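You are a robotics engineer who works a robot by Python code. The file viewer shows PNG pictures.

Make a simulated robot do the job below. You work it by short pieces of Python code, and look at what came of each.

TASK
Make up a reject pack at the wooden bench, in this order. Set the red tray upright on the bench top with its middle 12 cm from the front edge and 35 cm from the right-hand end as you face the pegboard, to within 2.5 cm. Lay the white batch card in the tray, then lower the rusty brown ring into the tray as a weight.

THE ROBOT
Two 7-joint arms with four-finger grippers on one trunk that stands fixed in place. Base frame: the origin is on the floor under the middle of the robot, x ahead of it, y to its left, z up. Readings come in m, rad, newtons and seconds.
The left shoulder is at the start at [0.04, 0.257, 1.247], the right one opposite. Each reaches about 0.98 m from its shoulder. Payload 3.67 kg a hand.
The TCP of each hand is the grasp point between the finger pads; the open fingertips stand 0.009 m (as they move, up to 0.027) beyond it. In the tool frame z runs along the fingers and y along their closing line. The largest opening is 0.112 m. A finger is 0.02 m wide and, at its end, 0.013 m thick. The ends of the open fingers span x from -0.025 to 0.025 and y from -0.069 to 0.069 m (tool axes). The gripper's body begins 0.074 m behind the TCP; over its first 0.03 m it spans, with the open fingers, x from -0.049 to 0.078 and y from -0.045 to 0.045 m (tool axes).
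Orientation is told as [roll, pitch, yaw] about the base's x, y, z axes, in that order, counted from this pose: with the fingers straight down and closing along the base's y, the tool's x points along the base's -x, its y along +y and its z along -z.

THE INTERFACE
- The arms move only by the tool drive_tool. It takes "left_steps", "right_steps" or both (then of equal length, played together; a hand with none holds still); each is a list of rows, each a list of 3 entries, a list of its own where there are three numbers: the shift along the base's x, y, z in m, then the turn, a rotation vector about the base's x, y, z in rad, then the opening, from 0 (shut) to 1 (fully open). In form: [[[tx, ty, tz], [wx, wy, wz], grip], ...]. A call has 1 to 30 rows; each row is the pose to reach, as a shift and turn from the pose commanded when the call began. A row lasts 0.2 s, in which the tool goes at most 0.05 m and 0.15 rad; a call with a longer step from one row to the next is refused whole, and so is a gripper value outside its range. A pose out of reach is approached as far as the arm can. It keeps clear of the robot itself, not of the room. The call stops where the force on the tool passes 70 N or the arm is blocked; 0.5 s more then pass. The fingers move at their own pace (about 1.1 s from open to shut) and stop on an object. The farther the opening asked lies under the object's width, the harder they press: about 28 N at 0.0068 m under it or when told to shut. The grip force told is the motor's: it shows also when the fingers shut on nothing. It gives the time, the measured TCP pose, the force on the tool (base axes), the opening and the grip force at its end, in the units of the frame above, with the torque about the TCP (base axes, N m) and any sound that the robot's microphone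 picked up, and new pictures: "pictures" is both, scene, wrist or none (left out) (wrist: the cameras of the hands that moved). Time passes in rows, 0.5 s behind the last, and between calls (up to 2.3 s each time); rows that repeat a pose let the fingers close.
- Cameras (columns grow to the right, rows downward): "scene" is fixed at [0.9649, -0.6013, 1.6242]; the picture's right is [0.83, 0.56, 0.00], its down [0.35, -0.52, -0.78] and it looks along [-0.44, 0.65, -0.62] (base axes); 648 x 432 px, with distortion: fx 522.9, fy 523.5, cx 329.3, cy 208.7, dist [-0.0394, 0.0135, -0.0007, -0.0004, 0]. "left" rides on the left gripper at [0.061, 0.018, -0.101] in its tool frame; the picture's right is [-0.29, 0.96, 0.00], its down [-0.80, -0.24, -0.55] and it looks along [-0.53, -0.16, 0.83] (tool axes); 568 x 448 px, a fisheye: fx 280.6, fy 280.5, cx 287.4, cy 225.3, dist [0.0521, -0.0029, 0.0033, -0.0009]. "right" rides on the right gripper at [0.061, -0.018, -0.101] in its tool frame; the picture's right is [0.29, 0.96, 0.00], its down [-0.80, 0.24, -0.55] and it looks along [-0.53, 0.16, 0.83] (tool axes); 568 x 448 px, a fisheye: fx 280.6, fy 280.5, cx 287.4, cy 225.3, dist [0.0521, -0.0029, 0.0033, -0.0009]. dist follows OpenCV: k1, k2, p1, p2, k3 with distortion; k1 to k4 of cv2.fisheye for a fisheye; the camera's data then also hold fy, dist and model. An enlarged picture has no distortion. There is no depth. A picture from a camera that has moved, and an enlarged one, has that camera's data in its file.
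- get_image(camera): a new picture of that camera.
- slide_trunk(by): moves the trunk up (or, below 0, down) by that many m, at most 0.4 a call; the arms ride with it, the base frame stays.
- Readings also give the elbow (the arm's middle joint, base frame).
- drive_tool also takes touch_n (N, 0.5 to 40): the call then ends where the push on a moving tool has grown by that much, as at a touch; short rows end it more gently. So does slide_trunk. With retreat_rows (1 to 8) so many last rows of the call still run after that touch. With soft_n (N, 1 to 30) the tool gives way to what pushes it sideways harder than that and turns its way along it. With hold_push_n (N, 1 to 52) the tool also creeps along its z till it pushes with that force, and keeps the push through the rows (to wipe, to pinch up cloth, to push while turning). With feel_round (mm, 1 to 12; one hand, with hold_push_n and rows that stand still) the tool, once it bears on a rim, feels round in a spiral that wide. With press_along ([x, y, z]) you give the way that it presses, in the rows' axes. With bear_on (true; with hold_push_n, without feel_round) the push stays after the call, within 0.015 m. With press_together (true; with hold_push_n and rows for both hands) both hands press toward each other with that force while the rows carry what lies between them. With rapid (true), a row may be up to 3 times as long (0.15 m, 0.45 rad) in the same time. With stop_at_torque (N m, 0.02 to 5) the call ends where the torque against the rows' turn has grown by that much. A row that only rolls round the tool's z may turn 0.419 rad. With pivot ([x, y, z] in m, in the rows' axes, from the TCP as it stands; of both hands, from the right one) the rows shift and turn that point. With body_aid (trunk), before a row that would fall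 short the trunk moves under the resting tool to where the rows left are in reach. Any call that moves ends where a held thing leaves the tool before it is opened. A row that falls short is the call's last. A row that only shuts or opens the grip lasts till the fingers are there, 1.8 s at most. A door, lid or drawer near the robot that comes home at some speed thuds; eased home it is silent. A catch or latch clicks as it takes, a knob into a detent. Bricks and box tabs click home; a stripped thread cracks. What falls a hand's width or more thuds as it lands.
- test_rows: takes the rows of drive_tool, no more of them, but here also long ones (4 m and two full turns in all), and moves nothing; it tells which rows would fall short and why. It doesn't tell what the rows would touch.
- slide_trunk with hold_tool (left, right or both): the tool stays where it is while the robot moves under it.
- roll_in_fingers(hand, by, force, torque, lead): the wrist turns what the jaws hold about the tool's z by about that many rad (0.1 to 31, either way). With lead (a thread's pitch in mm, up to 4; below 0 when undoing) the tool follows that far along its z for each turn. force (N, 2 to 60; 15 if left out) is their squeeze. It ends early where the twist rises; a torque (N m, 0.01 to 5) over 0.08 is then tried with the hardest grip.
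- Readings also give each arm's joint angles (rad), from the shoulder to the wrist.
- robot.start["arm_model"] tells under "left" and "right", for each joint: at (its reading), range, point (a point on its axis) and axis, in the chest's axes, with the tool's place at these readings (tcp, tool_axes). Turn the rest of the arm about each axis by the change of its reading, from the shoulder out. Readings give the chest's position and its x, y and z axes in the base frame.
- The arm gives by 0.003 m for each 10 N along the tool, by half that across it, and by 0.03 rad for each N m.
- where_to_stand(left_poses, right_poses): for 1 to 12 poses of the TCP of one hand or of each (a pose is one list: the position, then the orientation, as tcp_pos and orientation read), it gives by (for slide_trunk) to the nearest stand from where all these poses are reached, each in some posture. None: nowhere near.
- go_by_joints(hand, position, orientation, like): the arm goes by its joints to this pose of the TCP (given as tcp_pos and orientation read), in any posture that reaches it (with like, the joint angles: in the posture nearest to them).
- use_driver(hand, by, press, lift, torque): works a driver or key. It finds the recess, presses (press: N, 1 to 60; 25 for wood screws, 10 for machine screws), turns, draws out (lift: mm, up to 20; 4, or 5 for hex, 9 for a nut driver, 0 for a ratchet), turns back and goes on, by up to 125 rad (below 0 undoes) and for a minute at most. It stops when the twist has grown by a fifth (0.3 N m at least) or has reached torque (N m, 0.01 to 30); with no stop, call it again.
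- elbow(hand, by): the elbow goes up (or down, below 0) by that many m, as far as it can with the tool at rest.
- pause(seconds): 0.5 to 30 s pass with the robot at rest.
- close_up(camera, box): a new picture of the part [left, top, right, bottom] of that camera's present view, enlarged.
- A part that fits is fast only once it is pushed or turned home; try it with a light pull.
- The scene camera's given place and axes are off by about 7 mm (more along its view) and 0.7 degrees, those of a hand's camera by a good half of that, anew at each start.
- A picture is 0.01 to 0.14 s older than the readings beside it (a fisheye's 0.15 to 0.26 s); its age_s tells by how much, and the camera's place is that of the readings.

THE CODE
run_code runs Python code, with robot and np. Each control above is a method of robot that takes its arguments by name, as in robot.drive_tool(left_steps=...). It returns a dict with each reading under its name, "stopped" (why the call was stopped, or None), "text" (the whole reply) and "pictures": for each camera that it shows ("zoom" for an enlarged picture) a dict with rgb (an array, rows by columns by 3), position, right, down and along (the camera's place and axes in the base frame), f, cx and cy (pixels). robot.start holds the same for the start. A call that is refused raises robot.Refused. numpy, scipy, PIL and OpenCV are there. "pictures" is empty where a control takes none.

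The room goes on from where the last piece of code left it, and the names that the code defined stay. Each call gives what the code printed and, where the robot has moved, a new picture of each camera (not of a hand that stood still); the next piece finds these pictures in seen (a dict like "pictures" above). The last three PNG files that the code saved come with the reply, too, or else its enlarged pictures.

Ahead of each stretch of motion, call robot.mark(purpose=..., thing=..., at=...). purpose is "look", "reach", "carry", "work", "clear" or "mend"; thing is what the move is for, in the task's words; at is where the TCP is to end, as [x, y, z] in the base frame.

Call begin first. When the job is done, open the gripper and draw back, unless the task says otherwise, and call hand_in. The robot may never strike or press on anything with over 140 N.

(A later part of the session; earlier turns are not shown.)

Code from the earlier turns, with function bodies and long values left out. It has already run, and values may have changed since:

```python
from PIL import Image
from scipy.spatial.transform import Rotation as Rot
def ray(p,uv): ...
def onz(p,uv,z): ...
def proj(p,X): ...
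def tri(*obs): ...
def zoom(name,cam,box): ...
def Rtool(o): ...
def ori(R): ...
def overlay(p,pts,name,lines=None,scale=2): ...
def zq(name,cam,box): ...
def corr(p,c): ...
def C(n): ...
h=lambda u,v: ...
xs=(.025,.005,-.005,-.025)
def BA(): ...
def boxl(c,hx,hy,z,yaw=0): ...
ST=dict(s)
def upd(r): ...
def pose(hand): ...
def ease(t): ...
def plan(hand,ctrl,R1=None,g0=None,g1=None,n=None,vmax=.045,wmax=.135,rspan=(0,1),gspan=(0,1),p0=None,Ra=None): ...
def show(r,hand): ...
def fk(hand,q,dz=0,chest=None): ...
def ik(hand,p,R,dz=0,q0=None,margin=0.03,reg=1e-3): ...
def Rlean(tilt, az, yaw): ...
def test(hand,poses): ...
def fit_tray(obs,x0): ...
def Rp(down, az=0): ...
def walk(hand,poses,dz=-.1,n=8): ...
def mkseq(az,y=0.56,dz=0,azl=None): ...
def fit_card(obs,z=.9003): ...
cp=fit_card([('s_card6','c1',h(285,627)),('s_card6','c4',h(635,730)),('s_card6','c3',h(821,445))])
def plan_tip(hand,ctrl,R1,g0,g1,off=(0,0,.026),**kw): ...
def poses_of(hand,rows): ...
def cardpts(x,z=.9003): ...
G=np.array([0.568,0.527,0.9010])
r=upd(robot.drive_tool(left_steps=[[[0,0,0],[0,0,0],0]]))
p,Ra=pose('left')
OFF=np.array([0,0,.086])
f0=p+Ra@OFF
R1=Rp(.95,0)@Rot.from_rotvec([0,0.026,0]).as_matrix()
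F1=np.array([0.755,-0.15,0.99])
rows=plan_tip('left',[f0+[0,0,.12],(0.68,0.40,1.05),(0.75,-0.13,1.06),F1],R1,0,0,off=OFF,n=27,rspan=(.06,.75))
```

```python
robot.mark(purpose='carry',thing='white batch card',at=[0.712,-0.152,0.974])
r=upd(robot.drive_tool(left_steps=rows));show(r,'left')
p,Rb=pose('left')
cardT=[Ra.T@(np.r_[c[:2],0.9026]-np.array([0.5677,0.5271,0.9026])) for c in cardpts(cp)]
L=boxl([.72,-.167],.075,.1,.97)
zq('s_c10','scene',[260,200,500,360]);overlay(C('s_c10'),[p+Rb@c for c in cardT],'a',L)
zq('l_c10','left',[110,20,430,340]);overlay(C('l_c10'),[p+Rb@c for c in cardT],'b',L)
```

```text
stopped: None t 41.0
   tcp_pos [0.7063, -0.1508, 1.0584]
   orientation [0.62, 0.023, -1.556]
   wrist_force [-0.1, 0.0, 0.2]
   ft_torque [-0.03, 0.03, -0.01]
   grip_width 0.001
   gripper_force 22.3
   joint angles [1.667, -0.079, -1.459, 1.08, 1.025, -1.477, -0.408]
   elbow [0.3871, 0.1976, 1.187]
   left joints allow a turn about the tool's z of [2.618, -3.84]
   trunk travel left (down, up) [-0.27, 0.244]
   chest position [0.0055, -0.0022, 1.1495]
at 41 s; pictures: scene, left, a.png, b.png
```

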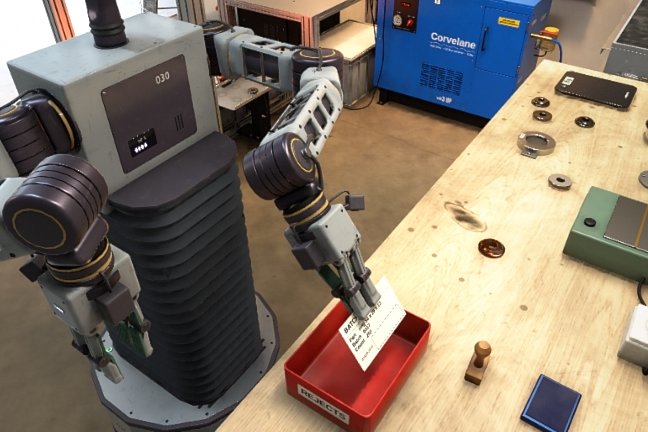

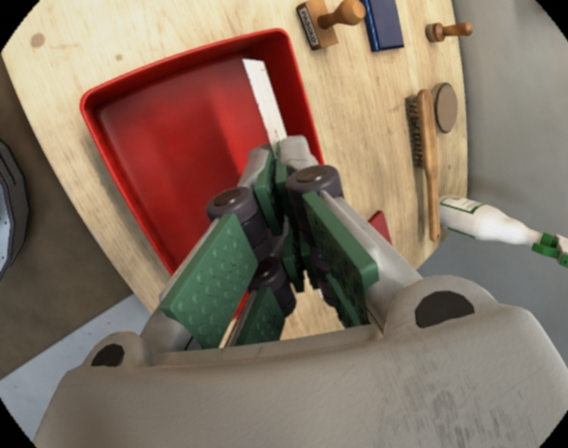

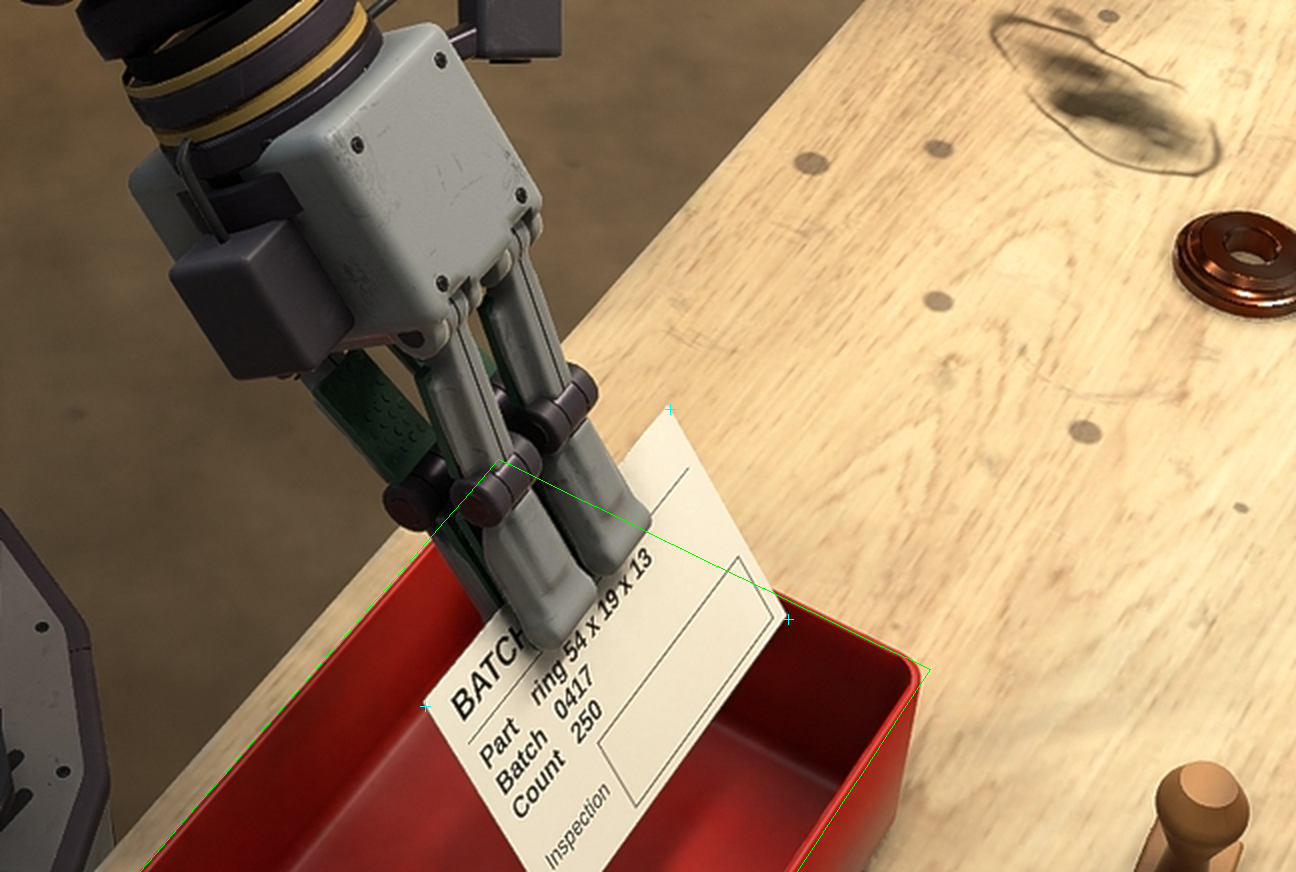

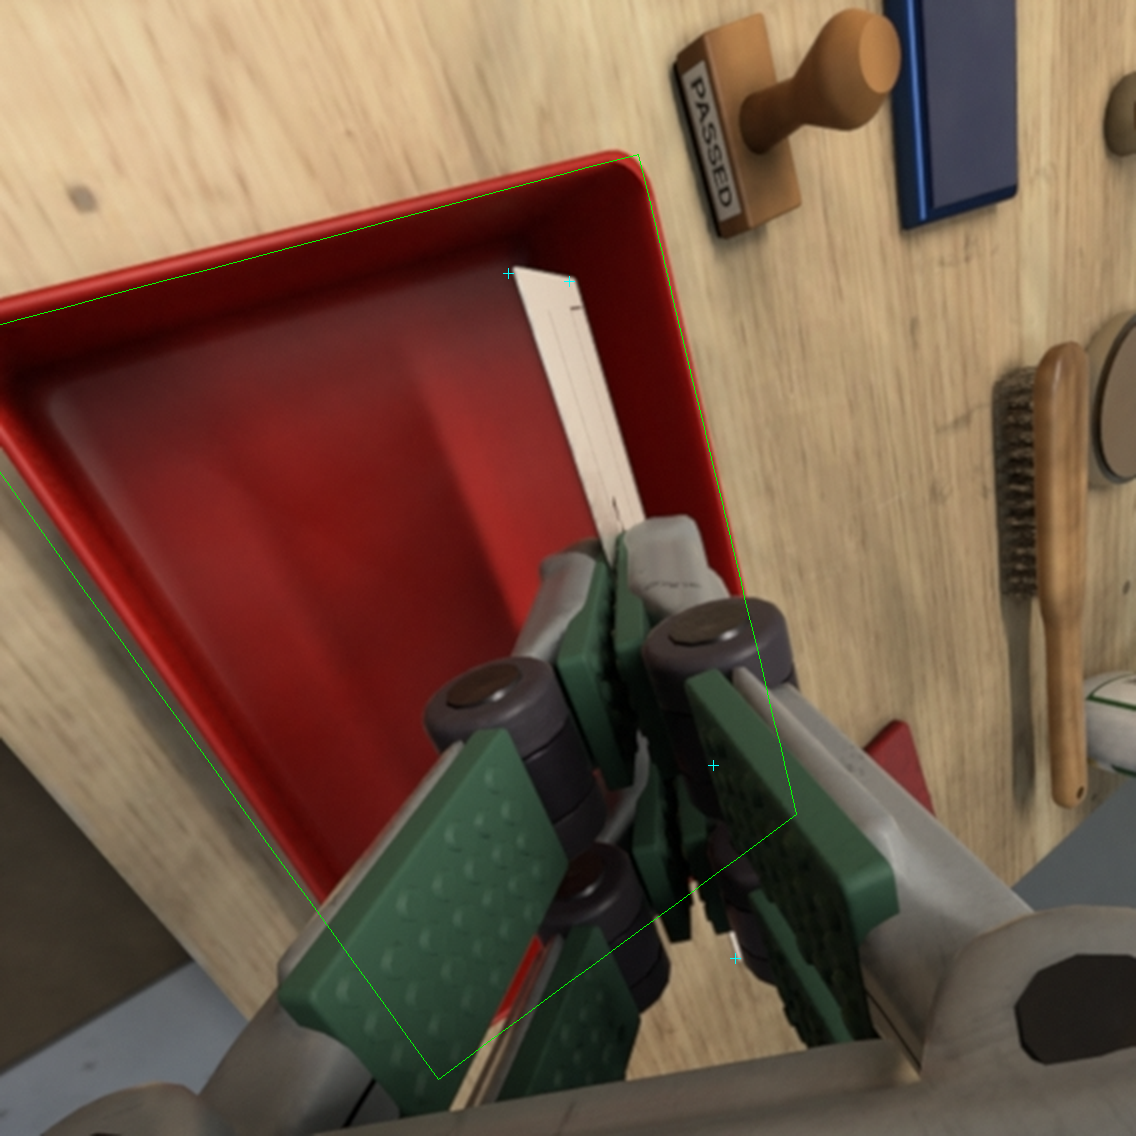

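```python
F=np.array([0.762,-0.148,0.9055])
rows=plan_tip('left',[F],R1,0,0,off=OFF,n=7)
r=upd(robot.drive_tool(left_steps=rows));show(r,'left')
p,Rb=pose('left');print([p+Rb@c for c in cardT])
zq('s_c11','scene',[260,260,470,400]);overlay(C('s_c11'),[p+Rb@c for c in cardT],'a',L)
zq('l_c11','left',[110,0,430,320]);overlay(C('l_c11'),[p+Rb@c for c in cardT],'b')
```

```text
stopped: None t 42.8
   tcp_pos [0.7093, -0.1499, 0.9741]
   orientation [0.62, 0.023, -1.556]
   wrist_force [-1.0, 0.1, 0.7]
   ft_torque [0.0, -0.05, 0.0]
   grip_width 0.001
   gripper_force 22.2
   joint angles [1.566, -0.068, -1.538, 1.098, 0.96, -1.384, -0.347]
   elbow [0.3881, 0.2007, 1.1503]
   left joints allow a turn about the tool's z of [2.618, -3.665]
   trunk travel left (down, up) [-0.27, 0.244]
   chest position [0.0055, -0.0022, 1.1494]
[array([ 0.7157, -0.2134,  0.9649]), array([ 0.7159, -0.0864,  0.9651]), array([ 0.7601, -0.0864,  0.9032]), array([ 0.7599, -0.2134,  0.9031])]
at 43 s; pictures: scene, left, a.png, b.png
```

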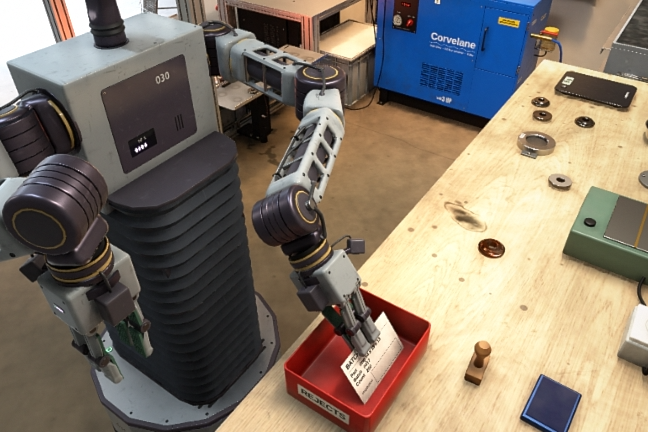

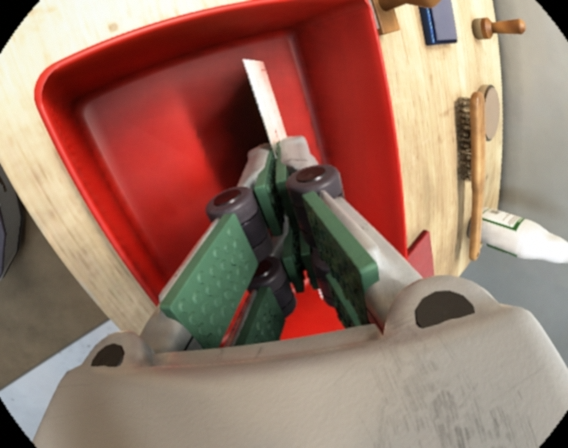

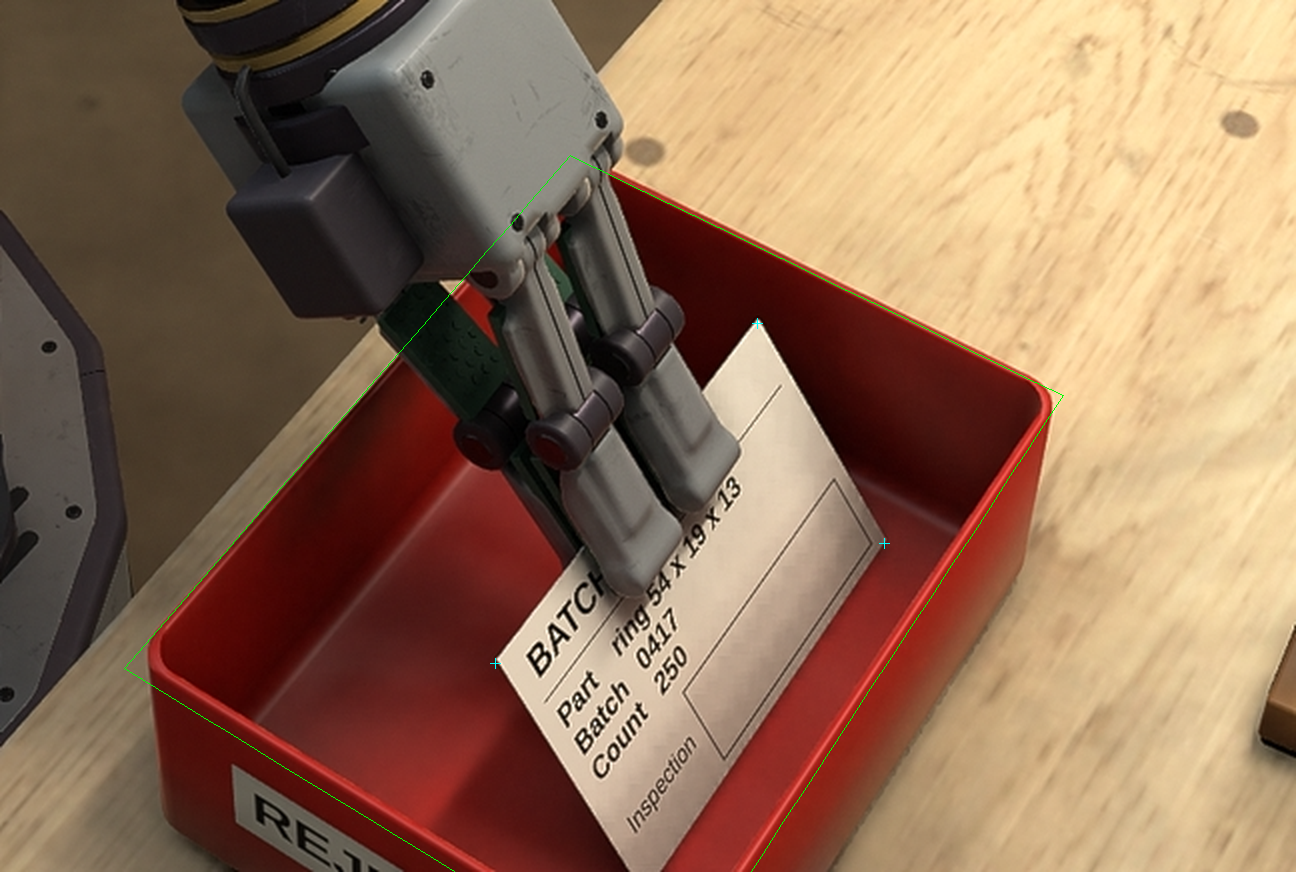

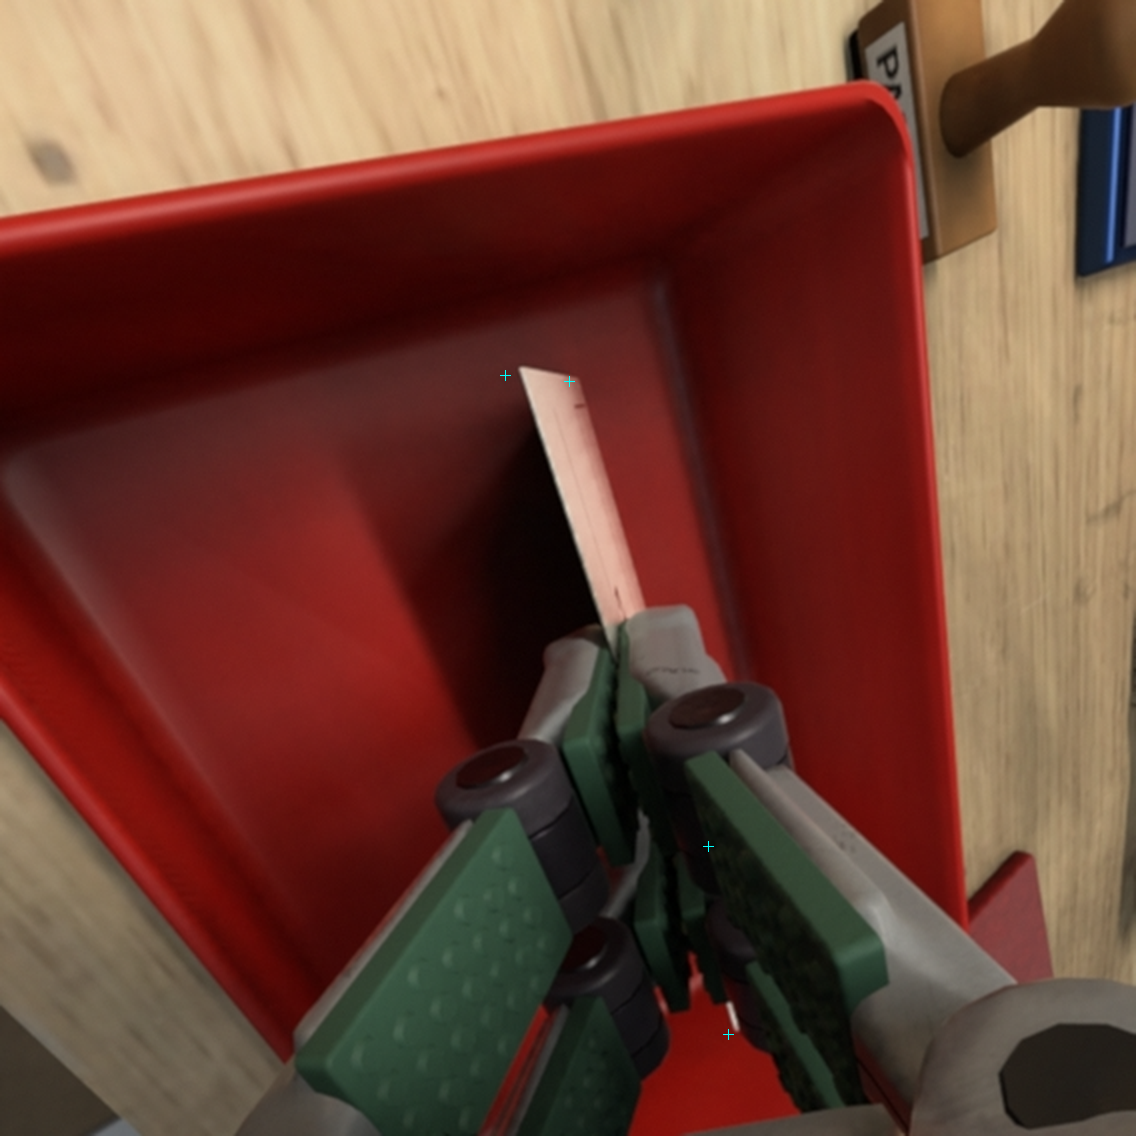

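```python
R2=Rp(1.2,0)@Rot.from_rotvec([0,0.026,0]).as_matrix()
LO=np.array([0,-.011,.027]);p,Rb=pose('left');l0=p+Rb@LO
rows=plan_tip('left',[(0.704,l0[1],0.933),(0.689,l0[1],0.938)],R2,.2,.2,off=LO,n=7)
print(robot.test_rows(left_steps=rows)['text'])
for a,b,g in poses_of('left',rows): print(a,'rim in tool',b.T@(np.array([.649,a[1],.97])-a))
robot.mark(purpose='carry',thing='white batch card',at=poses_of('left',rows)[-1][0].tolist())
r=upd(robot.drive_tool(left_steps=[[[0,0,0],[0,0,0],.12]]+rows));show(r,'left')
zq('s_c12','scene',[250,275,475,425]);overlay(C('s_c12'),None,'a',L)
zq('l_c12','left',[90,0,410,320]);overlay(C('l_c12'),None,'b')
```

```text
every row is in reach
[ 0.7086 -0.1499  0.9731] rim in tool [ 0.0008 -0.0507 -0.0315]
[ 0.7065 -0.1499  0.9706] rim in tool [ 0.0008 -0.0486 -0.0307]
[ 0.7028 -0.1499  0.9677] rim in tool [ 0.0007 -0.0455 -0.0289]
[ 0.6981 -0.1499  0.9659] rim in tool [ 0.0007 -0.042  -0.0258]
[ 0.6936 -0.1499  0.9659] rim in tool [ 0.0006 -0.0391 -0.0218]
[ 0.6905 -0.1499  0.9667] rim in tool [ 0.0005 -0.0373 -0.0186]
[ 0.6895 -0.1498  0.9671] rim in tool [ 0.0005 -0.0367 -0.0173]
stopped: None t 44.9
   tcp_pos [0.6924, -0.1499, 0.9692]
   orientation [0.377, 0.021, -1.559]
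   wrist_force [-0.3, -0.5, -0.7]
   ft_torque [0.0, -0.01, 0.05]
   grip_width 0.0221
   gripper_force 0.1
   joint angles [1.548, -0.122, -1.445, 0.955, 1.133, -1.496, -0.496]
   elbow [0.3856, 0.1848, 1.1448]
   left joints allow a turn about the tool's z of [2.443, -3.665]
   trunk travel left (down, up) [-0.27, 0.244]
   chest position [0.0055, -0.0024, 1.1494]
at 45 s; pictures: scene, left, a.png, b.png
```

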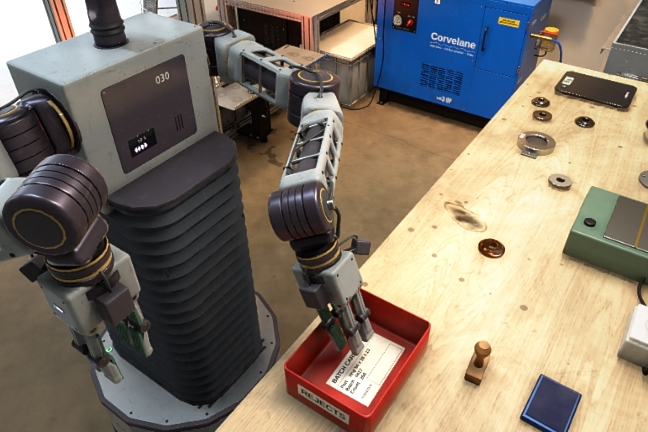

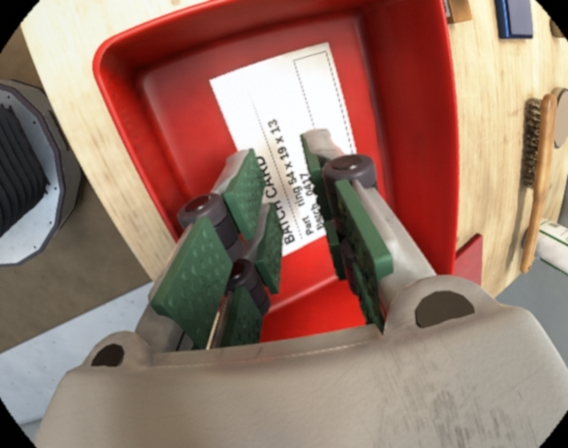

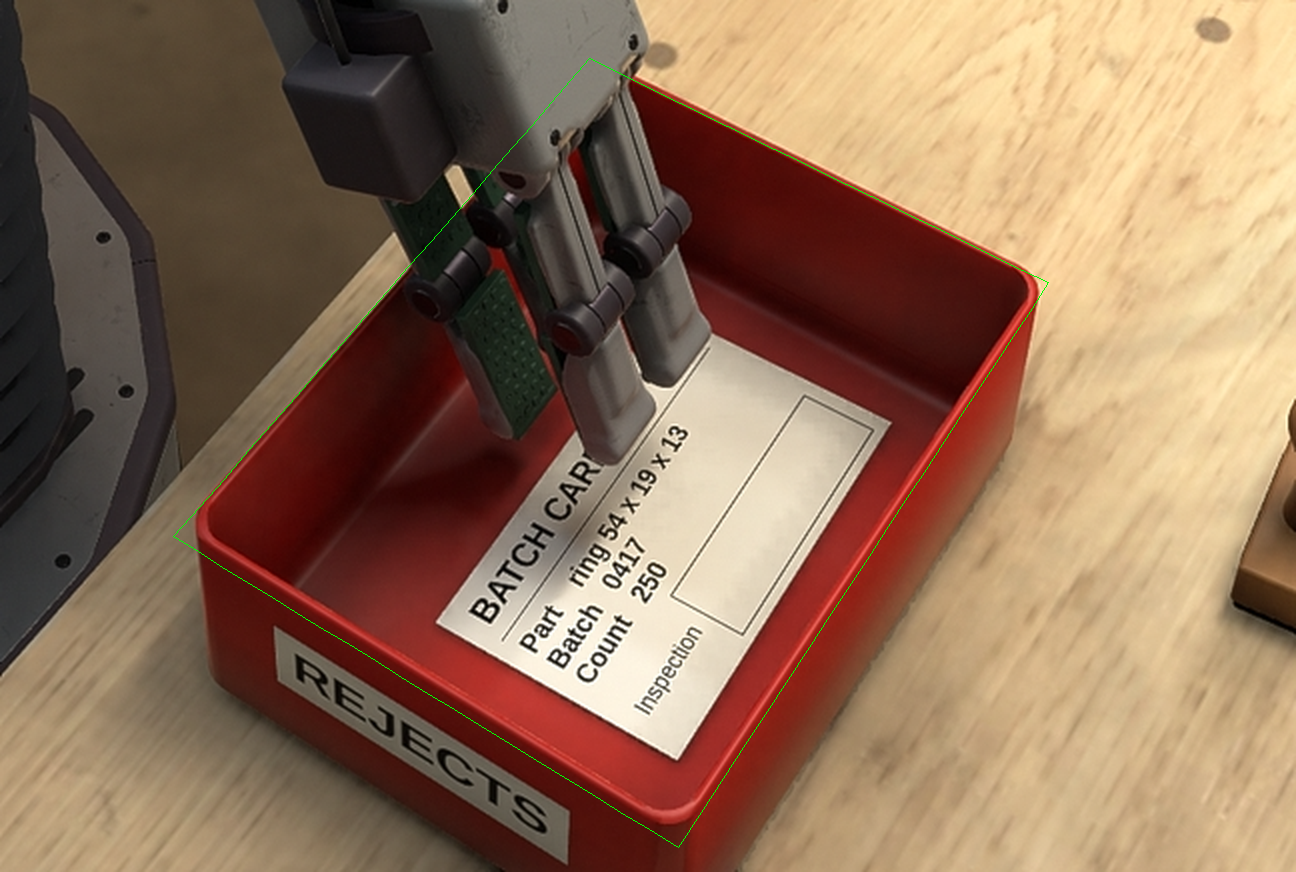

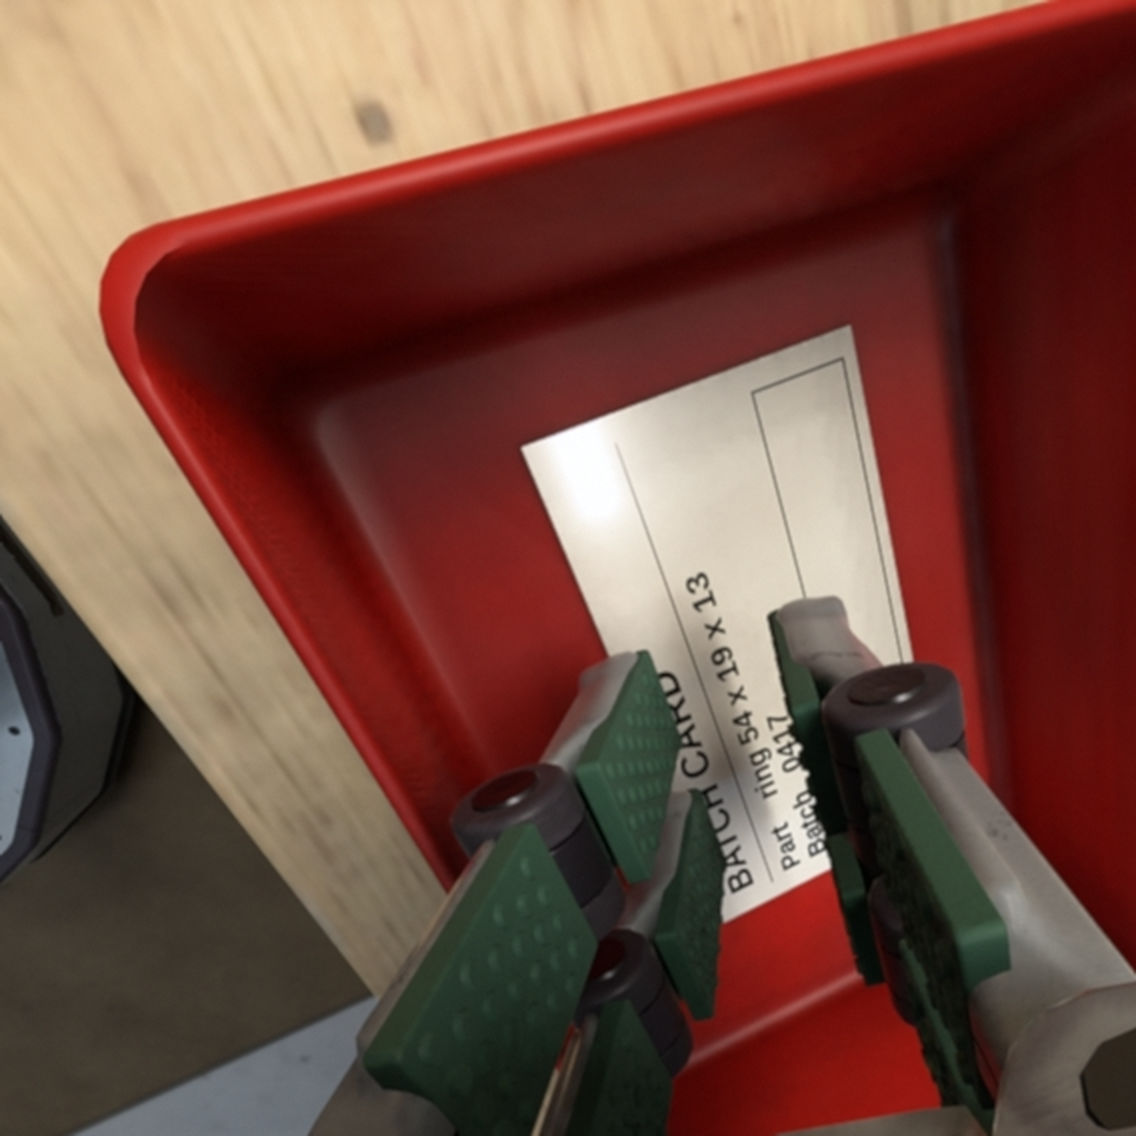

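```python
cp2=fit_card([('s_c12','c1',h(436,622)),('s_c12','c4',h(678,758)),('s_c12','c3',h(891,424))],.904)
print(tri((C('s_c12'),h(891,424)),(C('l_c12'),h(851,324))))
zq('s_ring2','scene',[438,212,546,284])
def circ(c,rad,z,n=24):
    P=[np.array([c[0]+rad*np.cos(a),c[1]+rad*np.sin(a),z]) for a in np.linspace(0,2*np.pi,n+1)];return list(zip(P[:-1],P[1:]))
rc=[0.7942,0.230]
overlay(C('s_ring2'),None,'a',circ(rc,.027,.9)+circ(rc,.027,.907)+circ(rc,.0095,.913),scale=4)
Image.open('a.png').crop((800,500,1800,1250)).save('a.png')
for tilt in(.05,.08,.1,.12): print('ring',tilt,test('left',[([0.7,-0.1,1.05],Rp(1.2,.3)),([0.785,0.23,0.98],Rlean(tilt,0,0)),([0.792,0.23,0.927],Rlean(tilt,0,0))]), ik('left',np.array([0.792,0.23,0.927]),Rlean(tilt,0,0),-.097)[0])
for tilt in(.12,.15,.18,.2,.23):
    R=Rlean(tilt,-.52,-.52);g=np.array([0.726,-0.135,.906])-R@[0,0,.025]
    print('tray',tilt,test('left',[(g+[-.015,0.01,.1],R),(g,R)]), ik('left',g,R,-.097)[0])
```

```text
card [ 0.7265 -0.1503  0.0231] res [-0.0001 -0.      0.0001 -0.0006 -0.      0.0007]
(array([ 0.7631, -0.0863,  0.9039]), [0.0003, 0.0003])
ring 0.05 every row is in reach [ 1.4849  0.2367 -1.2688  0.5354  1.2716 -1.5923  0.2752]
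ring 0.08 every row is in reach [ 1.4696  0.2808 -1.2643  0.6229  1.2624 -1.5755  0.3143]
ring 0.1 every row is in reach [ 1.4604  0.3059 -1.2614  0.6728  1.2553 -1.5633  0.3367]
ring 0.12 every row is in reach [ 1.4518  0.3287 -1.2585  0.7182  1.2476 -1.5506  0.357 ]
tray 0.12 left hand would fall short: row 2 (row 2: joint 2 at its end (1 is at the shoulder); short by 0.014 m and 0.0 rad; no clear posture reaches the last pose from here; it does with the tool turned by [0.14, -0.506, 0.052] rad about the base axes; with body_aid the robot looks for a place from which the rows are in reach) [ 1.5667 -0.3714 -1.5431  0.2758  1.5247 -1.437   0.128 ]
tray 0.15 every row is in reach [ 1.539  -0.3714 -1.3861  0.2817  1.3546 -1.4466  0.1286]
tray 0.18 every row is in reach [ 1.4925 -0.2813 -1.2972  0.4649  1.2356 -1.4576  0.2072]
tray 0.2 every row is in reach [ 1.4785 -0.2415 -1.2972  0.5431  1.2228 -1.45    0.2421]
tray 0.23 every row is in reach [ 1.4609 -0.1941 -1.2962  0.636   1.2037 -1.4356  0.2836]
at 45 s; pictures: scene, a.png
```

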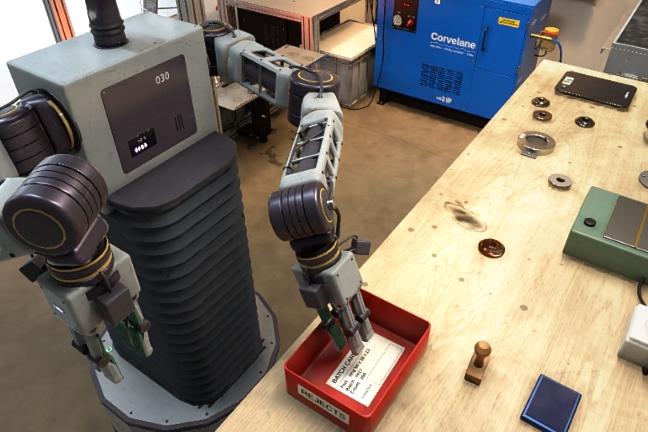

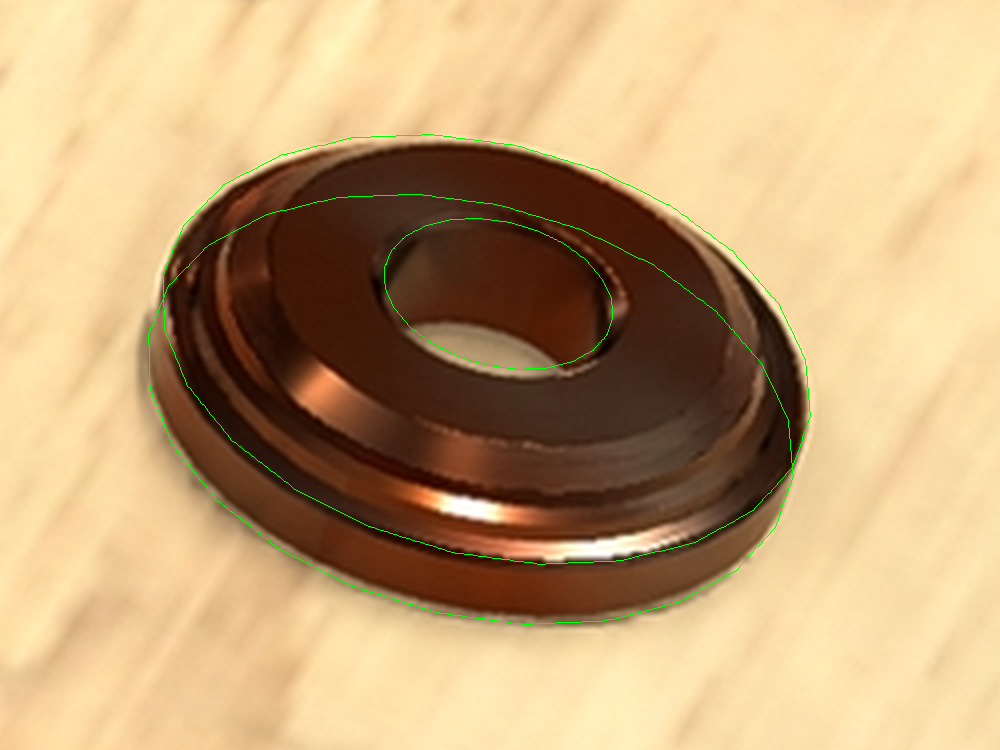

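```python
Rg=Rlean(.11,0,0)
p,Rb=pose('left');t0=p+Rb@[0,0,.026]
Tr=np.array([0.794,0.230,0.925])
rows=plan_tip('left',[t0+[0,0,.1],t0+[0,.0,.12],Tr+[-.02,-.02,.12],Tr+[-.005,0,.05],Tr],Rg,.2,.64,n=23,rspan=(.2,.95),gspan=(.35,.75))
print(robot.test_rows(left_steps=rows)['text'],np.linalg.norm(np.diff([x[1] for x in rows],axis=0),axis=1).max())
for a,b,g in poses_of('left',rows): 
    c=np.array([a+b@[x,y*(g*.056+.014),.027] for x in(-.025,.025) for y in(-1,1)]);print(a,'lowest',c[:,2].min().round(3),'ymax',c[:,1].max().round(3))
```

```text
every row is in reach 0.1437059622320862
[ 0.6924 -0.1499  0.9715] lowest 0.937 ymax -0.124
[ 0.6924 -0.1499  0.9784] lowest 0.943 ymax -0.124
[ 0.6925 -0.1496  0.9897] lowest 0.955 ymax -0.124
[ 0.6928 -0.1481  1.0052] lowest 0.97 ymax -0.122
[ 0.6939 -0.1424  1.0237] lowest 0.989 ymax -0.117
[ 0.697  -0.1278  1.041 ] lowest 1.006 ymax -0.101
[ 0.7019 -0.105   1.0525] lowest 1.018 ymax -0.077
[ 0.708  -0.0777  1.0589] lowest 1.024 ymax -0.048
[ 0.7148 -0.0477  1.0617] lowest 1.026 ymax -0.016
[ 0.7221 -0.0161  1.0619] lowest 1.025 ymax 0.019
[0.7298 0.0163 1.06  ] lowest 1.023 ymax 0.055
[0.7377 0.049  1.0562] lowest 1.019 ymax 0.092
[0.7457 0.0812 1.0507] lowest 1.013 ymax 0.127
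[0.7536 0.1121 1.0436] lowest 1.007 ymax 0.162
[0.7612 0.1412 1.0349] lowest 0.999 ymax 0.193
[0.7684 0.1675 1.0246] lowest 0.99 ymax 0.221
[0.7749 0.1903 1.0127] lowest 0.979 ymax 0.245
[0.7806 0.2085 0.9993] lowest 0.967 ymax 0.263
[0.7852 0.2209 0.9848] lowest 0.954 ymax 0.273
[0.7883 0.2274 0.9709] lowest 0.941 ymax 0.278
[0.7901 0.2296 0.9599] lowest 0.93 ymax 0.28
[0.7909 0.23   0.9531] lowest 0.924 ymax 0.28
[0.7911 0.23   0.9508] lowest 0.921 ymax 0.28
at 45 s; pictures: scene
```

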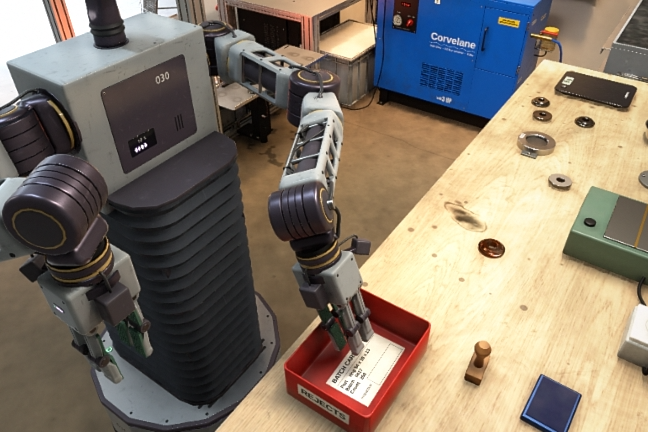

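```python
robot.mark(purpose='reach',thing='rusty brown ring',at=[0.791,0.230,0.929])
r=upd(robot.drive_tool(left_steps=rows));show(r,'left')
p,Rb=pose('left');w=ST['left_grip_width']/2
tp_=[p+Rb@[x,y*w,.023] for x in xs for y in(-1,1)]
zq('s_r13','scene',[438,200,546,272]);overlay(C('s_r13'),tp_,'a',circ(rc,.027,.9))
zq('l_r13','left',[170,80,410,320]);overlay(C('l_r13'),tp_,'b',circ(rc,.027,.9)+circ(rc,.027,.907)+circ(rc,.0095,.913))
```

```text
stopped: None t 50.0
   tcp_pos [0.7899, 0.2289, 0.9503]
   orientation [-0.007, -0.112, 0.002]
   wrist_force [-0.3, 0.0, -0.2]
   ft_torque [0.0, 0.01, -0.06]
   grip_width 0.0702
   gripper_force 0.1
   joint angles [1.468, 0.356, -1.225, 0.775, 1.243, -1.602, 0.377]
   elbow [0.3811, 0.3507, 1.1275]
   left joints allow a turn about the tool's z of [3.316, -2.618]
   trunk travel left (down, up) [-0.27, 0.244]
   chest position [0.0063, -0.0003, 1.1502]
at 50 s; pictures: scene, left, a.png, b.png
```

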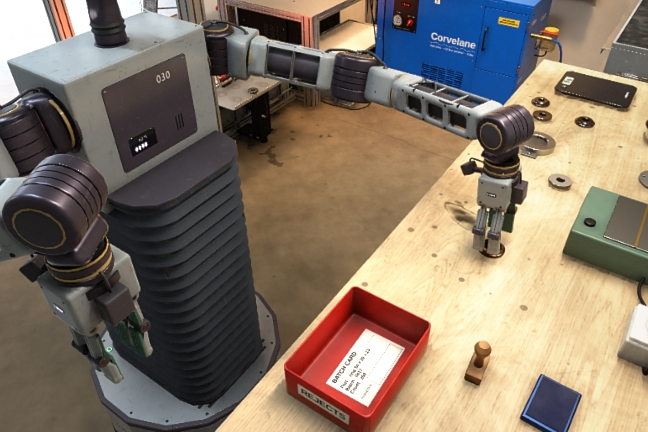

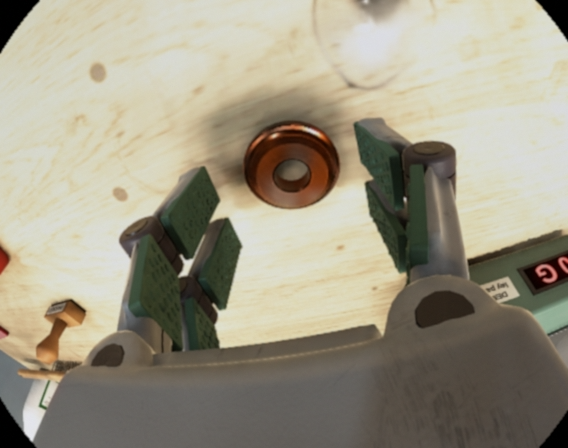

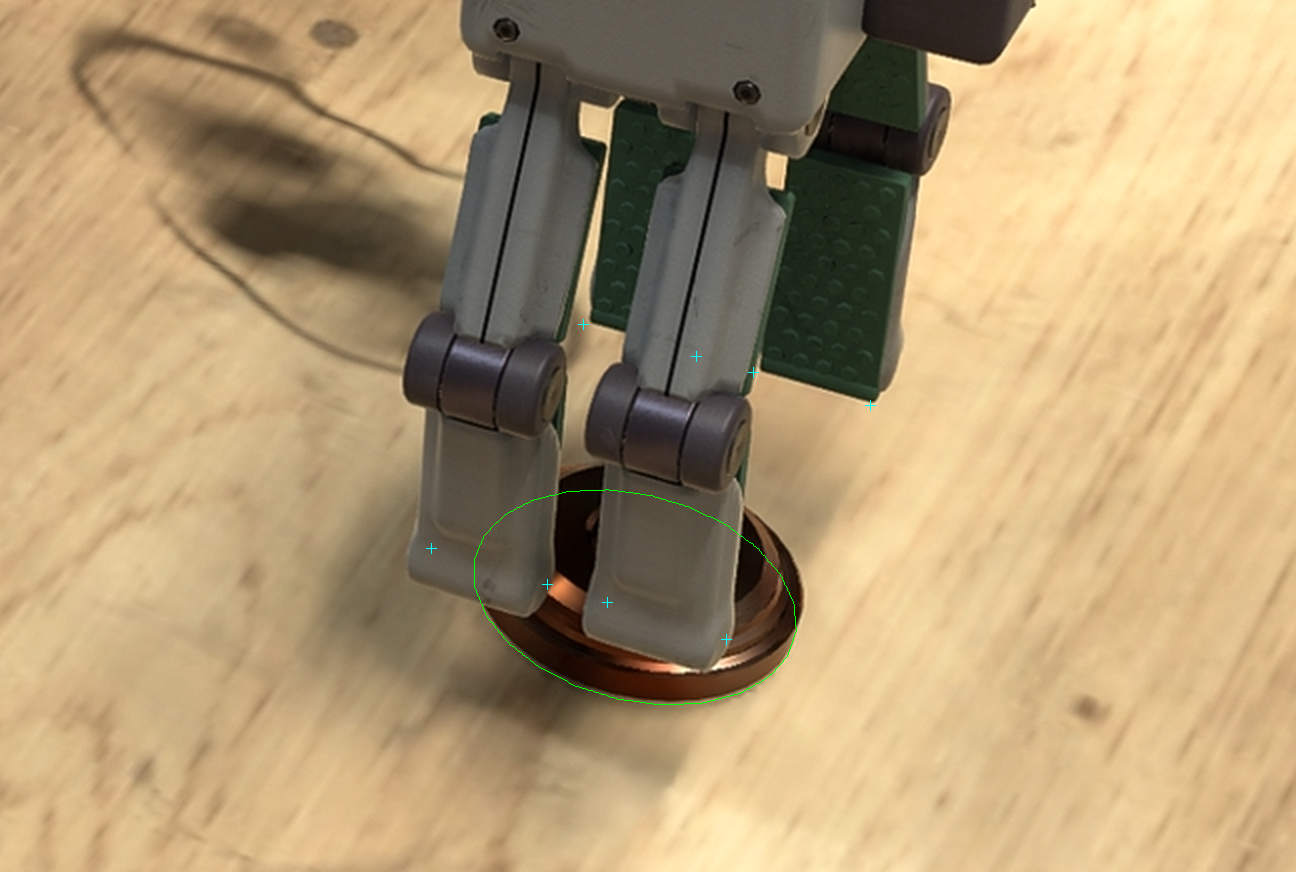

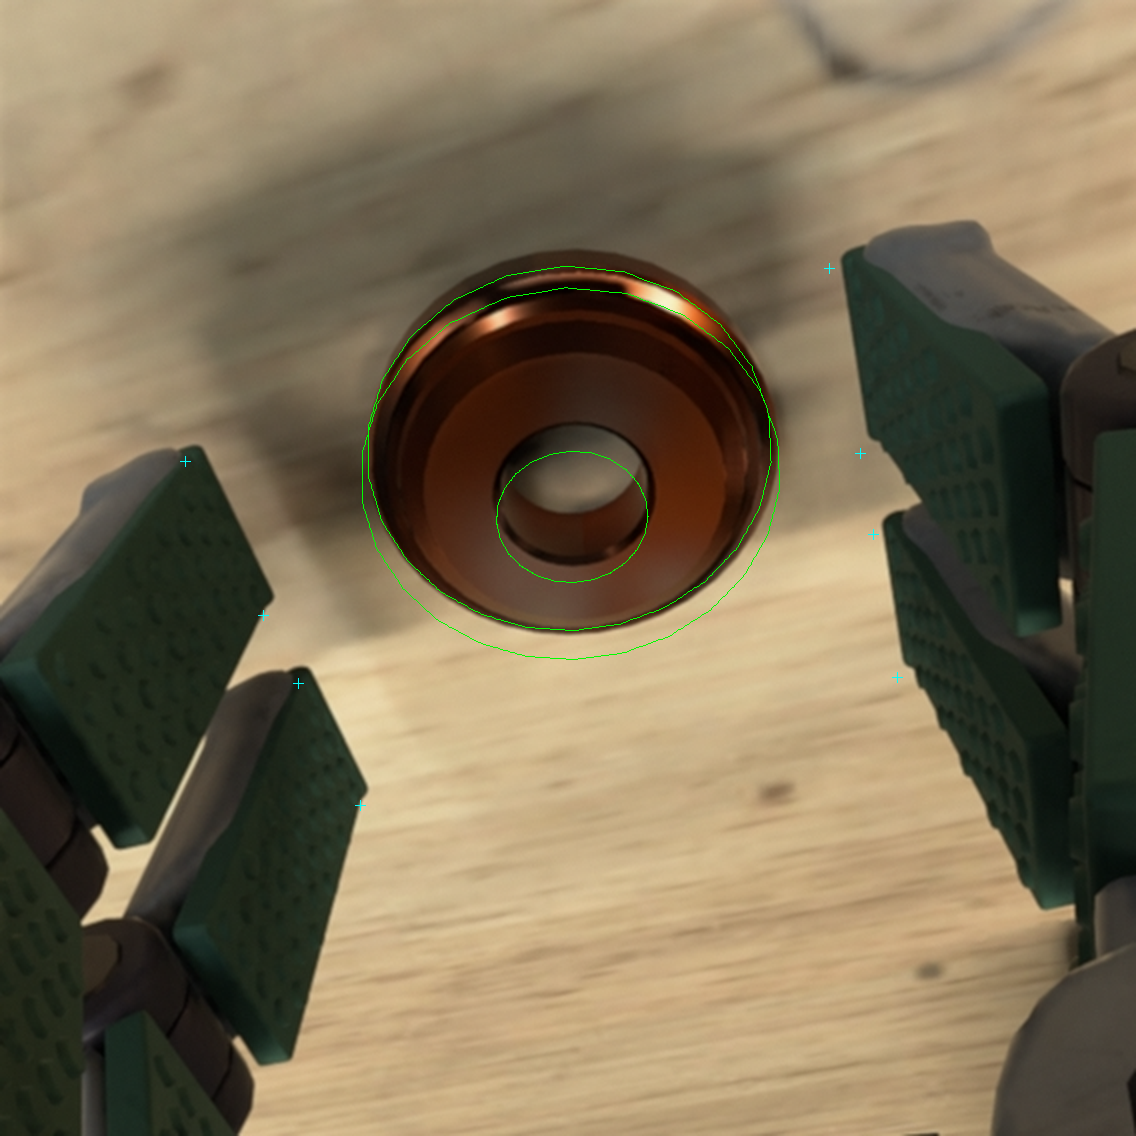

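```python
G=np.array([0.7905,0.2295,0.9275])
rows=plan('left',[G],Rg,.64,.58,n=5)
r=upd(robot.drive_tool(left_steps=rows,touch_n=4));show(r,'left')
p,Rb=pose('left');w=ST['left_grip_width']/2
tp_=[p+Rb@[x,y*w,.024] for x in xs for y in(-1,1)];print(np.array(tp_))
zq('s_r14','scene',[438,200,546,272]);overlay(C('s_r14'),tp_,'a')
zq('l_r14','left',[170,80,410,320]);overlay(C('l_r14'),tp_,'b')
```

```text
stopped: None t 51.8
   tcp_pos [0.7915, 0.23, 0.9276]
   orientation [0.004, -0.104, -0.001]
   wrist_force [1.2, 0.3, 0.4]
   ft_torque [0.0, 0.01, 0.0]
   grip_width 0.0639
   gripper_force 0.0
   joint angles [1.442, 0.344, -1.23, 0.752, 1.227, -1.58, 0.368]
   elbow [0.3781, 0.3452, 1.1176]
   left joints allow a turn about the tool's z of [3.316, -2.618]
   trunk travel left (down, up) [-0.27, 0.244]
   chest position [0.0063, -0.0003, 1.1502]
[[0.7691 0.1982 0.901 ]
 [0.7691 0.2621 0.9013]
 [0.789  0.1981 0.9031]
 [0.789  0.262  0.9033]
 [0.7989 0.1981 0.9041]
 [0.799  0.262  0.9044]
 [0.8188 0.1981 0.9062]
 [0.8189 0.262  0.9065]]
at 52 s; pictures: scene, left, a.png, b.png
```

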